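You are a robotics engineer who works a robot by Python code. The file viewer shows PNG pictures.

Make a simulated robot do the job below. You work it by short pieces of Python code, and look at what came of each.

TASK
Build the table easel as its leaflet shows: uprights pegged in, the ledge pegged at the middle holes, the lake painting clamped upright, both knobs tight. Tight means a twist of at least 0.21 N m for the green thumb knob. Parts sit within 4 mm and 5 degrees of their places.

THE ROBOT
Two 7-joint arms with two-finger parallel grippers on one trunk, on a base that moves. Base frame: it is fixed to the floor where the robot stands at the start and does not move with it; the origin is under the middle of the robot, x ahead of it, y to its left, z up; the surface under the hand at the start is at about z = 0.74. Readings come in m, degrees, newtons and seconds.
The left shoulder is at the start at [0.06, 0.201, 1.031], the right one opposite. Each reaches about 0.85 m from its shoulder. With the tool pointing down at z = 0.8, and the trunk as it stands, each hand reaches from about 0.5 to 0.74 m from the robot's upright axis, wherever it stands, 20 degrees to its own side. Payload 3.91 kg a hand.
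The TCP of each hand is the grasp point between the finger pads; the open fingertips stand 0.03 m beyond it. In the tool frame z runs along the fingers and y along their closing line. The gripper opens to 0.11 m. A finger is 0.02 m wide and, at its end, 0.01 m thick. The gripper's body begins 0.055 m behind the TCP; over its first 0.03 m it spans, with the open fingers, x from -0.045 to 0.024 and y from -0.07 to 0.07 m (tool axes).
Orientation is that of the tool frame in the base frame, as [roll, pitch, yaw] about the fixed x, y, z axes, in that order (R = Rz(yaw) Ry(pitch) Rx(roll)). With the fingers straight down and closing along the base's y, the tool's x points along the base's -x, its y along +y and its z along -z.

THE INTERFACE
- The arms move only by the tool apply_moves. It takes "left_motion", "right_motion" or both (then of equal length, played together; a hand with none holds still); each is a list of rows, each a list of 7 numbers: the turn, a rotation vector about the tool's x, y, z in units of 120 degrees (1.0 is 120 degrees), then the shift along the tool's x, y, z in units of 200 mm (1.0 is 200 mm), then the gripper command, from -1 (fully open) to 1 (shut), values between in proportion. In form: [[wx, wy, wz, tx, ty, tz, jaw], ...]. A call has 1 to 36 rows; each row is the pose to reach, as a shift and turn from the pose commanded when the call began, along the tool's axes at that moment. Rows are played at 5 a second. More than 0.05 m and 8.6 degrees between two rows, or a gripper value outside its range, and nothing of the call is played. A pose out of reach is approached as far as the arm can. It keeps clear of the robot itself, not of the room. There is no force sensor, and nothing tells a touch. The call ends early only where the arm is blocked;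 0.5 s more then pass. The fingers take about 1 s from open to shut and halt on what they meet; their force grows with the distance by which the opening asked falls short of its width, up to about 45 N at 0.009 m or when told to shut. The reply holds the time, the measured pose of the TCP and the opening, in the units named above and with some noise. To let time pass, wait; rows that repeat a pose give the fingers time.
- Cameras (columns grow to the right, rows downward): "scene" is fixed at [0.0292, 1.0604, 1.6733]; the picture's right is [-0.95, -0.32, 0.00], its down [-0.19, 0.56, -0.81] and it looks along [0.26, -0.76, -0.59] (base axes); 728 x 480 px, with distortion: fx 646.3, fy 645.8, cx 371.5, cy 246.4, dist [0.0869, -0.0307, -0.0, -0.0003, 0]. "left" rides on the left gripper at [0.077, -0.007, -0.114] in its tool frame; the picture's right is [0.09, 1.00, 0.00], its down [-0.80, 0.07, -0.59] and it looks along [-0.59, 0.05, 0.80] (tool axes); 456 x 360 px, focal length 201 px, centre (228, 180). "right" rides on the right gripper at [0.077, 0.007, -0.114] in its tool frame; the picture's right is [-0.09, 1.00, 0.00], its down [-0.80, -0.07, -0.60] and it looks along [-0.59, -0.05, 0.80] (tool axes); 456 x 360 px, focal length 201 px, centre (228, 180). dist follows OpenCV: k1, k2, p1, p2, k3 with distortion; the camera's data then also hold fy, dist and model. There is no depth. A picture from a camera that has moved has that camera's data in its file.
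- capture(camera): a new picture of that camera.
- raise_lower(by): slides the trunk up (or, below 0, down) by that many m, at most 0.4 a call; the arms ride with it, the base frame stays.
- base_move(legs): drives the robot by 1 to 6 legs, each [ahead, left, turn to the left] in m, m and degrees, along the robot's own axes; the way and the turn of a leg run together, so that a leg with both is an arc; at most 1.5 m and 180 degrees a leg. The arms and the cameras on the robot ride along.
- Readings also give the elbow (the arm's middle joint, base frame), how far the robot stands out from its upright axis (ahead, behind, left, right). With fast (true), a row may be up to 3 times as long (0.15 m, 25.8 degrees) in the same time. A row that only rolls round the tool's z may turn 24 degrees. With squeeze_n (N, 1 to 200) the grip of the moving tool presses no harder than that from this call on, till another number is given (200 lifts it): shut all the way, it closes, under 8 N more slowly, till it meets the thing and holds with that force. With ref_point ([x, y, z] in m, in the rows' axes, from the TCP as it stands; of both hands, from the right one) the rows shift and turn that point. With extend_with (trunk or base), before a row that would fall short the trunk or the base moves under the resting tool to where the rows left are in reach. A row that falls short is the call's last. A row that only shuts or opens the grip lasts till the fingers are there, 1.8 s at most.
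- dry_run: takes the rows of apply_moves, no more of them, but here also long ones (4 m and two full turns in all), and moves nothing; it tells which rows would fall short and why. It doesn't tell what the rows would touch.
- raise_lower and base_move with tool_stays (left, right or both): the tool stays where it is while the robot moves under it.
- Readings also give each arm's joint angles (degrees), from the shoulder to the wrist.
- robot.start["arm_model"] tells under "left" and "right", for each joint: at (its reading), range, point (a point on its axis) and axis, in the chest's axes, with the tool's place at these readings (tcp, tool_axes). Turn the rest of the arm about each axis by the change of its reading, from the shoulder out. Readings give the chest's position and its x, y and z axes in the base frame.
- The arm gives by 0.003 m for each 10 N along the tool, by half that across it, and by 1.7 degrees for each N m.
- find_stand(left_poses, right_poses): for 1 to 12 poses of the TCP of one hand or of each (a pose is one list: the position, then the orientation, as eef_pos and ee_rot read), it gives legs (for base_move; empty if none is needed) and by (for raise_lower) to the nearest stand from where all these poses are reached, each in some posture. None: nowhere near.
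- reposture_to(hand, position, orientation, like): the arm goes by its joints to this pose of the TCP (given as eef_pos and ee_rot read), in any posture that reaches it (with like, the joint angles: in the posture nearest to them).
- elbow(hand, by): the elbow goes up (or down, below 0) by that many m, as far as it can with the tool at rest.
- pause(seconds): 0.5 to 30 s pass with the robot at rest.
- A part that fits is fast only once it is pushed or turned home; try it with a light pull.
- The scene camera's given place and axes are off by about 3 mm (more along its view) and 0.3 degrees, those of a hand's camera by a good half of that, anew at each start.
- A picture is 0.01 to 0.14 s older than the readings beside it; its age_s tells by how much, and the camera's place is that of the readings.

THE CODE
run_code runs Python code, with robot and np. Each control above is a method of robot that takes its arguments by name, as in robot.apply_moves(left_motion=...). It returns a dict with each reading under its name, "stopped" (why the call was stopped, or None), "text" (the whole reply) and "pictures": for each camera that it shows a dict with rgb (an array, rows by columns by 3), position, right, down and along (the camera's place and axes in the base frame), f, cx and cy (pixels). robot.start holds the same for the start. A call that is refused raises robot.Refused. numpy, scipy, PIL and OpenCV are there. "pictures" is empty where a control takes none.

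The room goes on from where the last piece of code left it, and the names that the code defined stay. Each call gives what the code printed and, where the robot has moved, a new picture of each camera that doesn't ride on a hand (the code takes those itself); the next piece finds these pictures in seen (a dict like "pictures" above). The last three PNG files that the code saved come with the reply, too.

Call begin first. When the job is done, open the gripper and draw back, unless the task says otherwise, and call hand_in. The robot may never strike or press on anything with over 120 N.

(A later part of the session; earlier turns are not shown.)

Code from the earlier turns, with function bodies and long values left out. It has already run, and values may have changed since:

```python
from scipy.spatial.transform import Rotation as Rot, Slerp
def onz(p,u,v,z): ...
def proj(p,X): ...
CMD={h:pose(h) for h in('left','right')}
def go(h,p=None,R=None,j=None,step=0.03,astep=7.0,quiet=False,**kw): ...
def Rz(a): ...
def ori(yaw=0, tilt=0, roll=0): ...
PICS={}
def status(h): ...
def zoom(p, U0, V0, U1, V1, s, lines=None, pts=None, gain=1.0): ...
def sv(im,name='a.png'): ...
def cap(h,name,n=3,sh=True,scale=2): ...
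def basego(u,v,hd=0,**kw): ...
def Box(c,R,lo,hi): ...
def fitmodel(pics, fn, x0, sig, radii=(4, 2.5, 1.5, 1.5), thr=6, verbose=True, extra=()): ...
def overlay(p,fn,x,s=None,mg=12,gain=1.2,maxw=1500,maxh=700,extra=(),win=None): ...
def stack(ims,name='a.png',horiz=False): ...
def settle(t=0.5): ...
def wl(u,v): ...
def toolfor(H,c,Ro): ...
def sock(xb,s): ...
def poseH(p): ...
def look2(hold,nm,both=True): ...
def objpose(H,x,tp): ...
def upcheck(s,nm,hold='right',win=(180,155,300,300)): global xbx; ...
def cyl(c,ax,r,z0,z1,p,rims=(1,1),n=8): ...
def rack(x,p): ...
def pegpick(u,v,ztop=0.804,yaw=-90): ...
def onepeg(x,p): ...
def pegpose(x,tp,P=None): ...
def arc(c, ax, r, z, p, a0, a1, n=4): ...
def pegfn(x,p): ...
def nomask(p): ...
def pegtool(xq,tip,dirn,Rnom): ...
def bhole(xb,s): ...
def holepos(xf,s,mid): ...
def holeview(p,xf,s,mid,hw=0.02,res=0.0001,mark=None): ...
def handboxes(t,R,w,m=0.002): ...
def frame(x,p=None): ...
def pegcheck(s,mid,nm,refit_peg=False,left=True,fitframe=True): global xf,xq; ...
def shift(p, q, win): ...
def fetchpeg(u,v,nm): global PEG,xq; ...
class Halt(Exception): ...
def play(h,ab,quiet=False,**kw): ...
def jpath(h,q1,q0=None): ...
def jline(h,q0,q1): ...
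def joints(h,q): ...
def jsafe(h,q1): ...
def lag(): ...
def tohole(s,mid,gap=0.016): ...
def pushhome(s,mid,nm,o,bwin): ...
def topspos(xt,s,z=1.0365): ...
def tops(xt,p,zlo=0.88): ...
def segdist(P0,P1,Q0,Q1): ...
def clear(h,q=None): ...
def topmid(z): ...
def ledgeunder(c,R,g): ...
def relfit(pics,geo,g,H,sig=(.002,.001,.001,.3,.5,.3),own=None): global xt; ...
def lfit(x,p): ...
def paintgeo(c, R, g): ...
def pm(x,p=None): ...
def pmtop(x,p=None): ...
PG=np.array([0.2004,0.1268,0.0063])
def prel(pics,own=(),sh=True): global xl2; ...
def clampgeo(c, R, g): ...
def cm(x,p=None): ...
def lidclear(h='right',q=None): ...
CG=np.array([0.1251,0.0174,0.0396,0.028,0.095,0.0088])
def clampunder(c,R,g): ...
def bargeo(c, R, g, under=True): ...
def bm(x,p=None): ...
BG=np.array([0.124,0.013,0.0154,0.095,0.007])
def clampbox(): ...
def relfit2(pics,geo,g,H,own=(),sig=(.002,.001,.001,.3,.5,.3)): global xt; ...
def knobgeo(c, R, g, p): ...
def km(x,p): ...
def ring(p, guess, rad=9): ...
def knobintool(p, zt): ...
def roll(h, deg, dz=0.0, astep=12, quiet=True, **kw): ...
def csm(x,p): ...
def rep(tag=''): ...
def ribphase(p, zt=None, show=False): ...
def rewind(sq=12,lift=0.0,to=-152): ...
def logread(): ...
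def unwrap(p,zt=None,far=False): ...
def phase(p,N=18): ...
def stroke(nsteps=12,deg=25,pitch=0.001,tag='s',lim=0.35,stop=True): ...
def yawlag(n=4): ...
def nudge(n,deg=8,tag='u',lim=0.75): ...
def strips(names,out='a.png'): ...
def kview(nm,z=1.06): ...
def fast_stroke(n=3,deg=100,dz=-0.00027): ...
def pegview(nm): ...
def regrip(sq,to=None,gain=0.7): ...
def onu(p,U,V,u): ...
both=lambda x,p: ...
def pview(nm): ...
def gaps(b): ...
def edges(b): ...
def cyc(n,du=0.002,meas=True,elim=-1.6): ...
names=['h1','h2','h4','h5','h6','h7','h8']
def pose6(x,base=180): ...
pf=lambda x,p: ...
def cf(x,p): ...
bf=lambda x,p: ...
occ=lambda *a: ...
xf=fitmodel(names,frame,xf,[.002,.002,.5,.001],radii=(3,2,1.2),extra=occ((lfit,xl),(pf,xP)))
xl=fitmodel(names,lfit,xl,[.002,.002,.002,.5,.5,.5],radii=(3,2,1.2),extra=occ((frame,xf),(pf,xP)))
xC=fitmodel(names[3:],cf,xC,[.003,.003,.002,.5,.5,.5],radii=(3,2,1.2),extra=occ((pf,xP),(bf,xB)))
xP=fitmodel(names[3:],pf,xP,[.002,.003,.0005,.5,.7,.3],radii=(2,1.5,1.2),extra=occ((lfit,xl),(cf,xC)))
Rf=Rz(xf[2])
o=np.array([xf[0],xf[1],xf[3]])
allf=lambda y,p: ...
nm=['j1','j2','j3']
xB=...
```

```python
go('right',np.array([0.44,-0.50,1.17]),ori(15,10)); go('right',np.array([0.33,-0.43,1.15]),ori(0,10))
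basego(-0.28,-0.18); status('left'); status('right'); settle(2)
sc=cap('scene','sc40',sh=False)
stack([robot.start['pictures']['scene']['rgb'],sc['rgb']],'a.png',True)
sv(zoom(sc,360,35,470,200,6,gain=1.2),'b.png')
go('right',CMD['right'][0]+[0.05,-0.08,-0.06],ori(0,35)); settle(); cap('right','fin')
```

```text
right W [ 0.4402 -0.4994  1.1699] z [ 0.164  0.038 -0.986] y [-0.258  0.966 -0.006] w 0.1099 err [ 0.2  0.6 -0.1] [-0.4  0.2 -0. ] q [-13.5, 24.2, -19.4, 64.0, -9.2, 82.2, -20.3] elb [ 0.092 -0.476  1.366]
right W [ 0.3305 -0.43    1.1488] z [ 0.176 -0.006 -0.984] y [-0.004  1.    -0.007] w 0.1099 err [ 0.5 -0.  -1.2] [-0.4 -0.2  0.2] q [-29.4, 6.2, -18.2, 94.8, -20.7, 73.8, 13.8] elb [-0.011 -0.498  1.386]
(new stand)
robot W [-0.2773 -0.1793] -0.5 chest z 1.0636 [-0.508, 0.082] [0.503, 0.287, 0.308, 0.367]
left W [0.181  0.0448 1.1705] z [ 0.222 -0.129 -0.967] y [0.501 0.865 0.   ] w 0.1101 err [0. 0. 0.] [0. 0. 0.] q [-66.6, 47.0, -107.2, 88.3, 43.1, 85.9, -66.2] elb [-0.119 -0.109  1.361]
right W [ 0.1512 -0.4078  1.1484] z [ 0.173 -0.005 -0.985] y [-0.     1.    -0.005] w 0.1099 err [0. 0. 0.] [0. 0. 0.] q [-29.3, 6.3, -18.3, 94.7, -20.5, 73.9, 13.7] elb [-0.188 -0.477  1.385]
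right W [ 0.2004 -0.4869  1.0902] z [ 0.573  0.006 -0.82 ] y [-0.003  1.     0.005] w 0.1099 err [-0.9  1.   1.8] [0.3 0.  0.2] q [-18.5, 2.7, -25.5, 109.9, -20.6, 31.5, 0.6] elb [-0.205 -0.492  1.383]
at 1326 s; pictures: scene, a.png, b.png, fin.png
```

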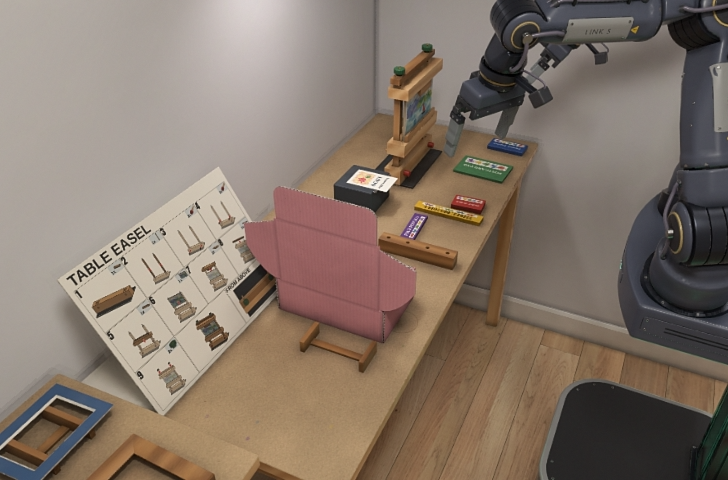

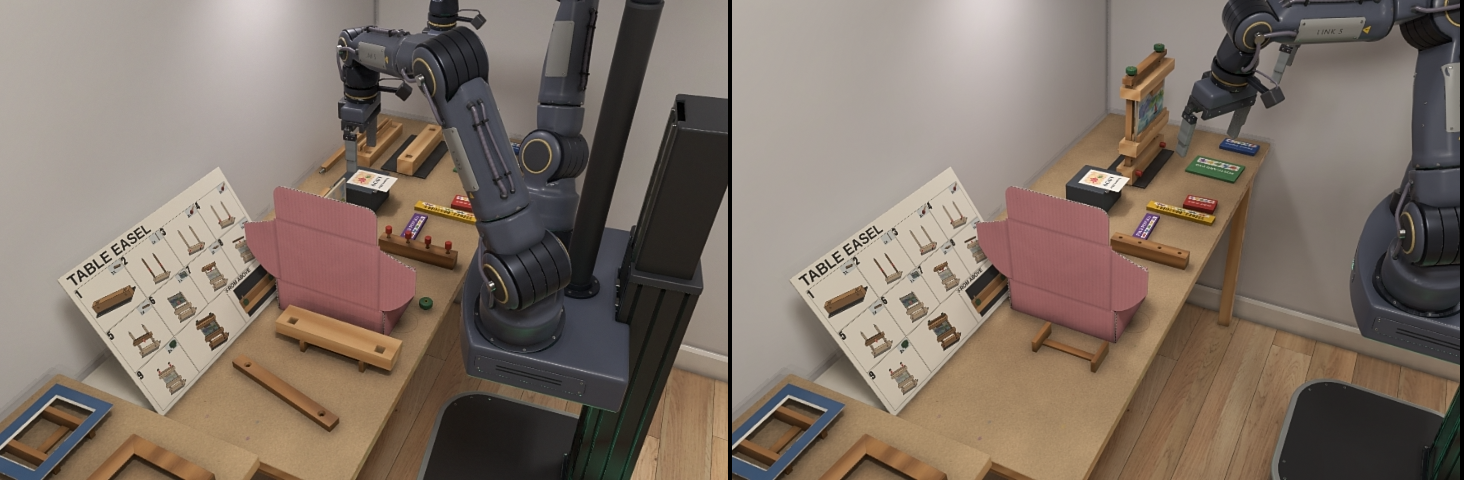

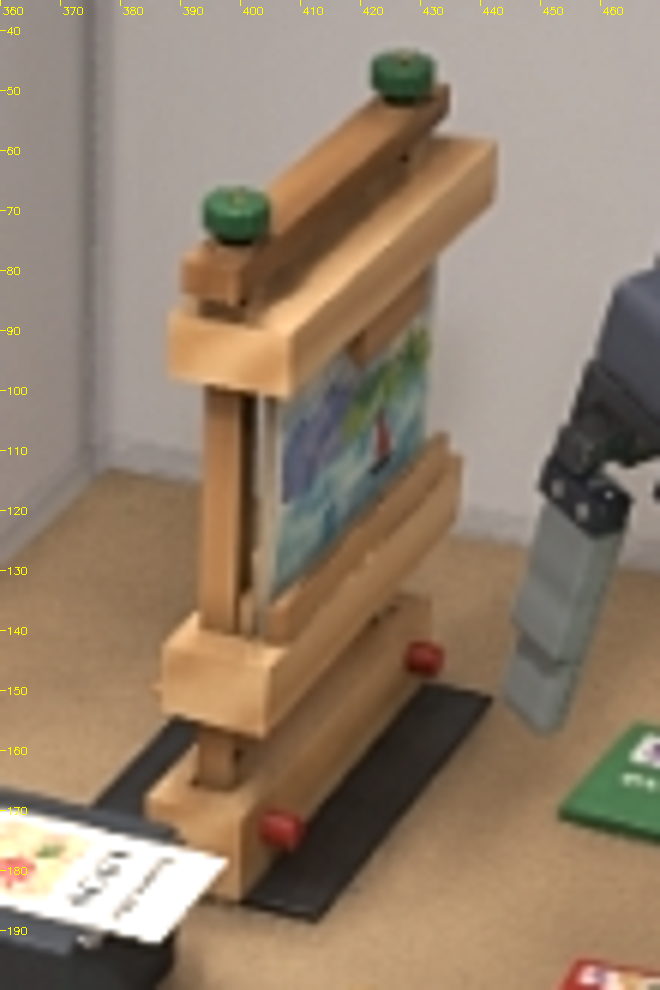

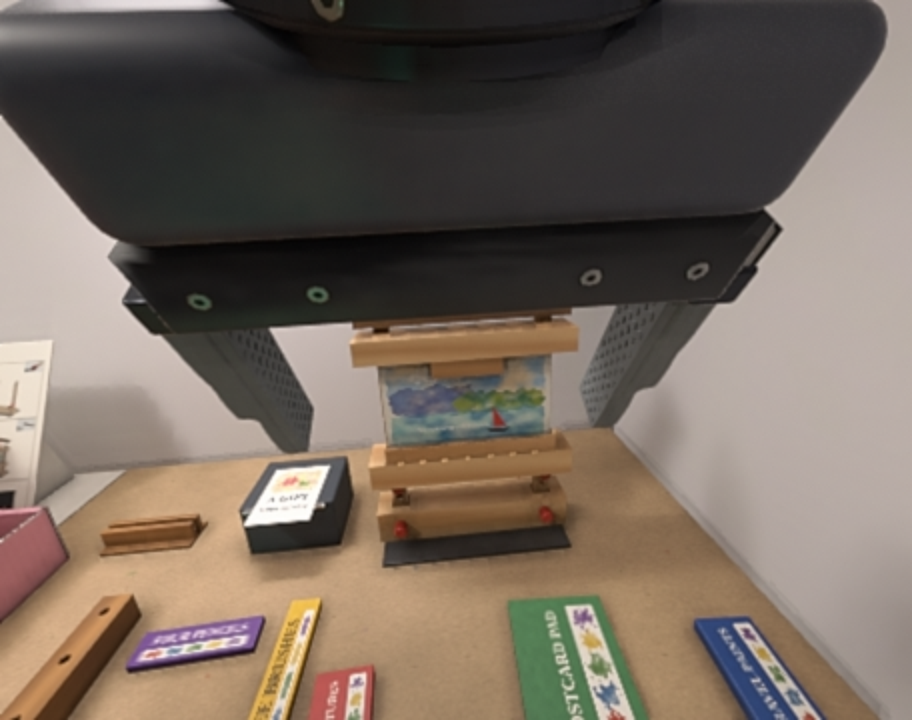

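```python
r = robot.pause(seconds=1.0)
print(r['text'][:1500])
c = robot.capture(camera='scene')
from PIL import Image
im = Image.fromarray(c['pictures']['scene']['rgb'])
im = im.resize((im.width*2, im.height*2), Image.LANCZOS)
im.save('final_check.png')
```

```text
clock: 1327.0
left_eef_pos: [0.1849, 0.0245, 1.1703]
left_ee_rot: [-180.0, 14.9, 143.6]
left_grip_width: 0.1101
left_joint angles: [-66.6, 47.0, -107.2, 88.3, 43.1, 85.9, -66.2]
left_elbow: [-0.1303, -0.0953, 1.3611]
right_eef_pos: [0.146, -0.5067, 1.0908]
right_ee_rot: [179.7, 35.0, 173.6]
right_grip_width: 0.1099
right_joint angles: [-18.6, 2.8, -25.5, 109.9, -20.8, 31.5, 0.8]
right_elbow: [-0.254, -0.4632, 1.3814]
trunk travel left (down, up): [-0.508, 0.082]
robot x, y, heading: [-0.2952, -0.1479, -6.8]
stands out: [0.507, 0.287, 0.308, 0.376]
chest position: [-0.294, -0.1464, 1.0636]
chest axes: [[0.9929, -0.1186, -0.0014], [0.1186, 0.9929, 0.0006], [0.0013, -0.0007, 1.0]]
at 1327 s; pictures: scene, final_check.png
```

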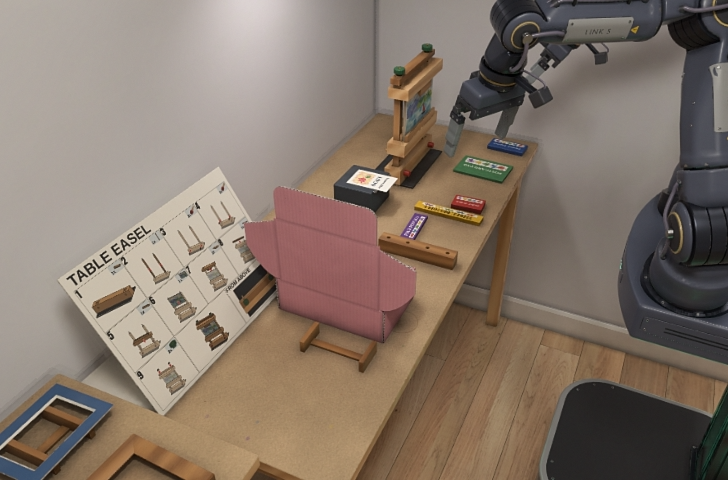

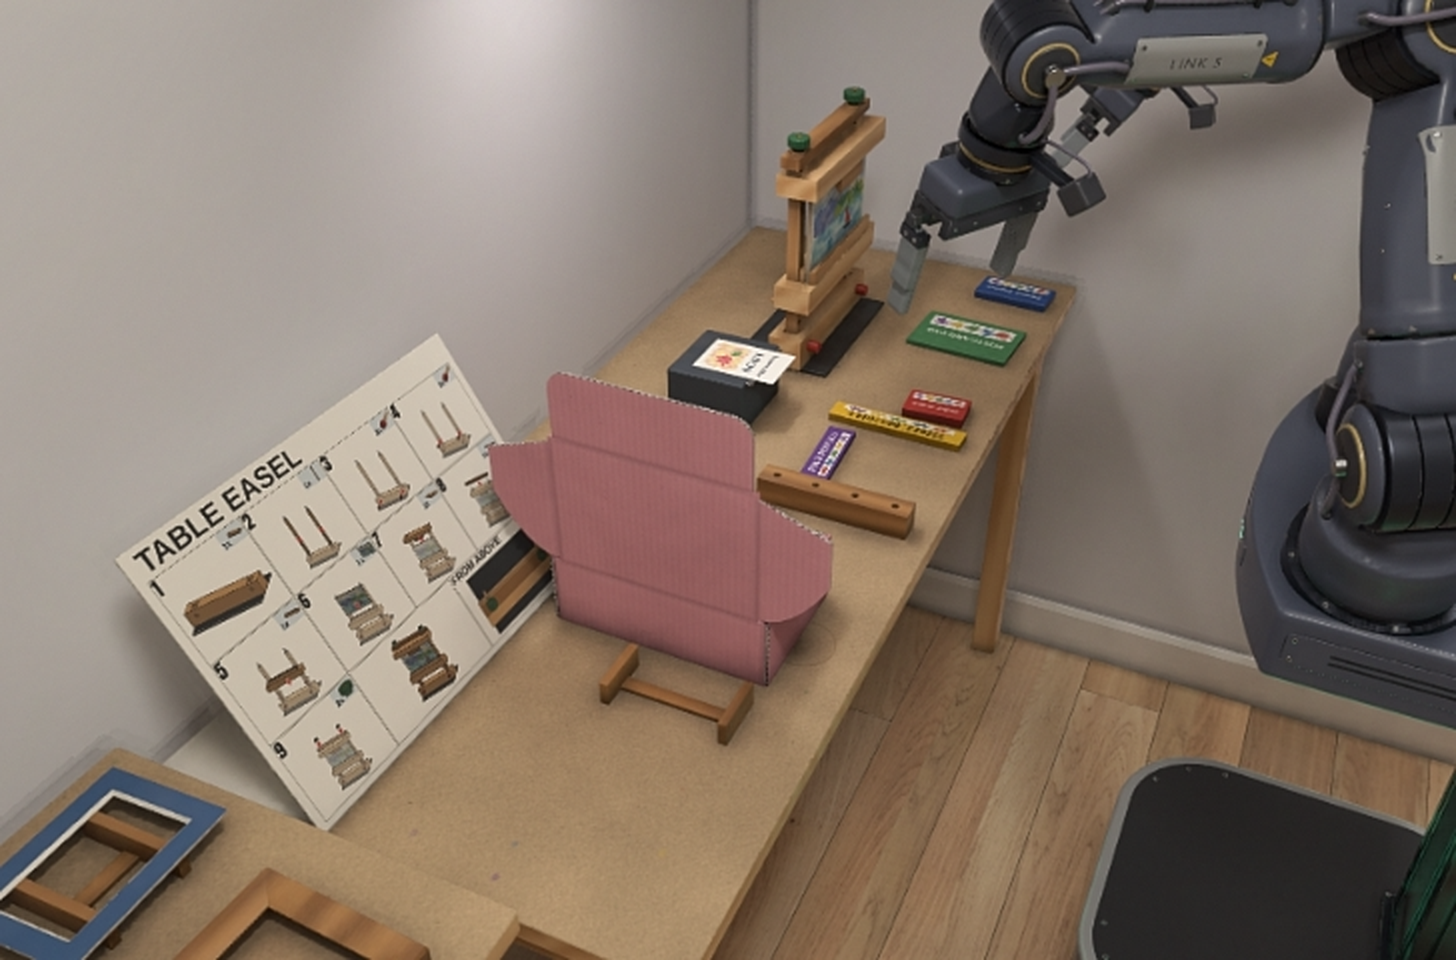

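```python
from PIL import Image
s = Image.fromarray(c['pictures']['scene']['rgb']).crop((350,30,480,200)).resize((780,1020), Image.LANCZOS)
s.save('final_zoom.png')
for cam in ('left','right'):
    p = robot.capture(camera=cam)['pictures'][cam]
    Image.fromarray(p['rgb']).resize((456*3,360*3), Image.LANCZOS).save(f'final_{cam}.png')
```

```text
at 1327 s; pictures: final_zoom.png, final_left.png, final_right.png
```

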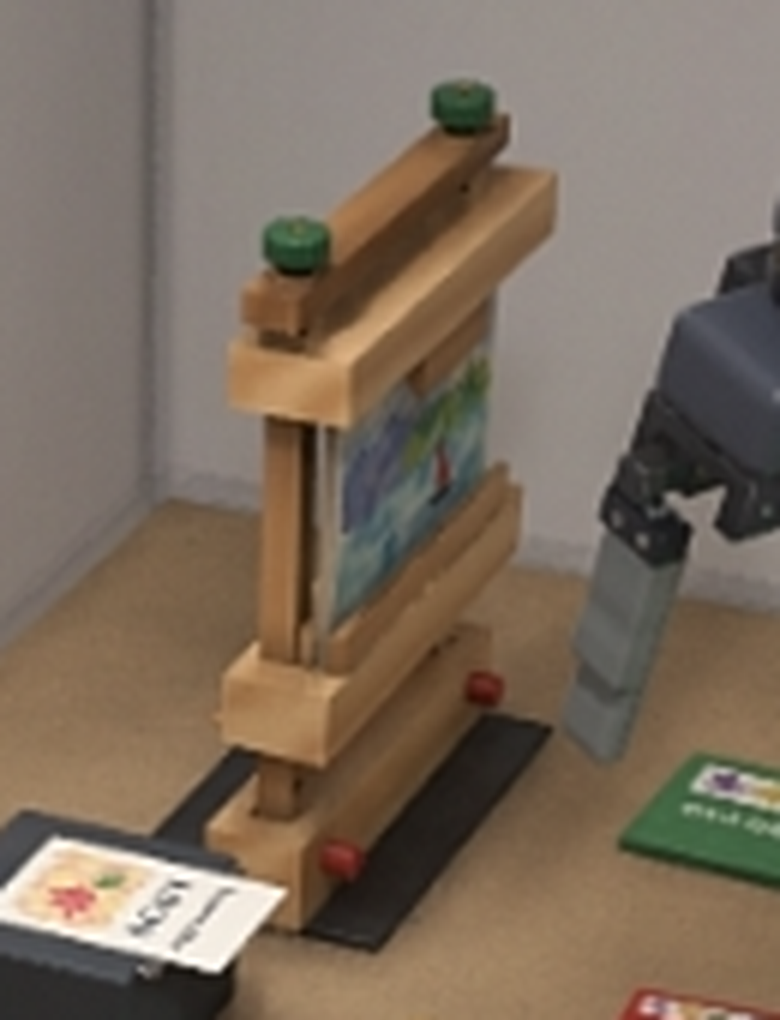

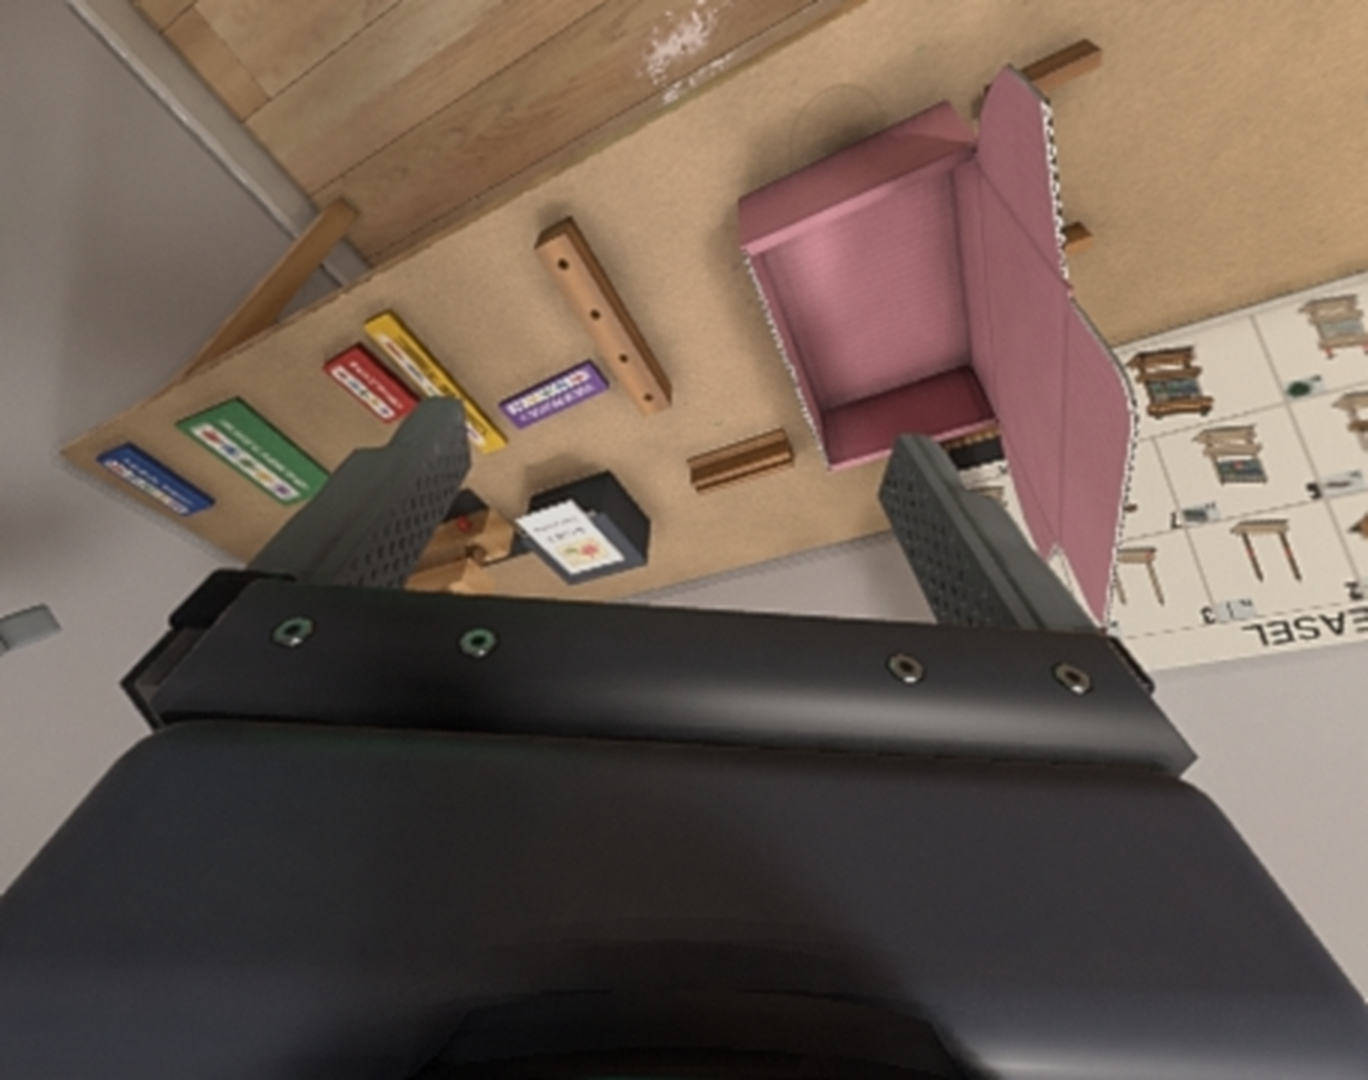

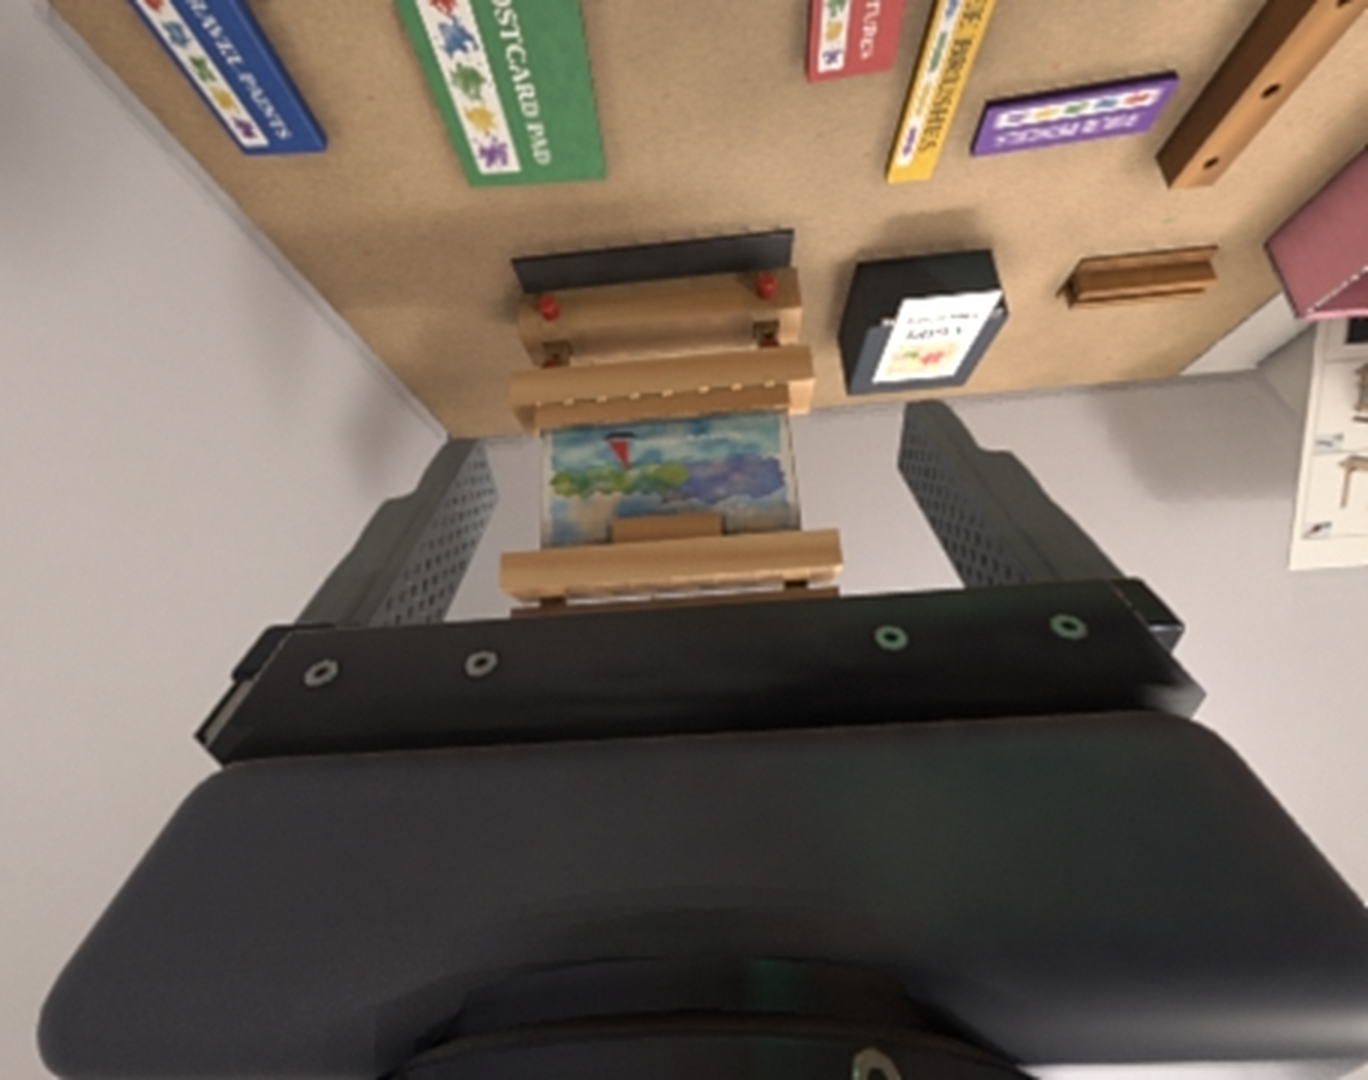

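Request:
hand_in()

```text
Handed in.
```

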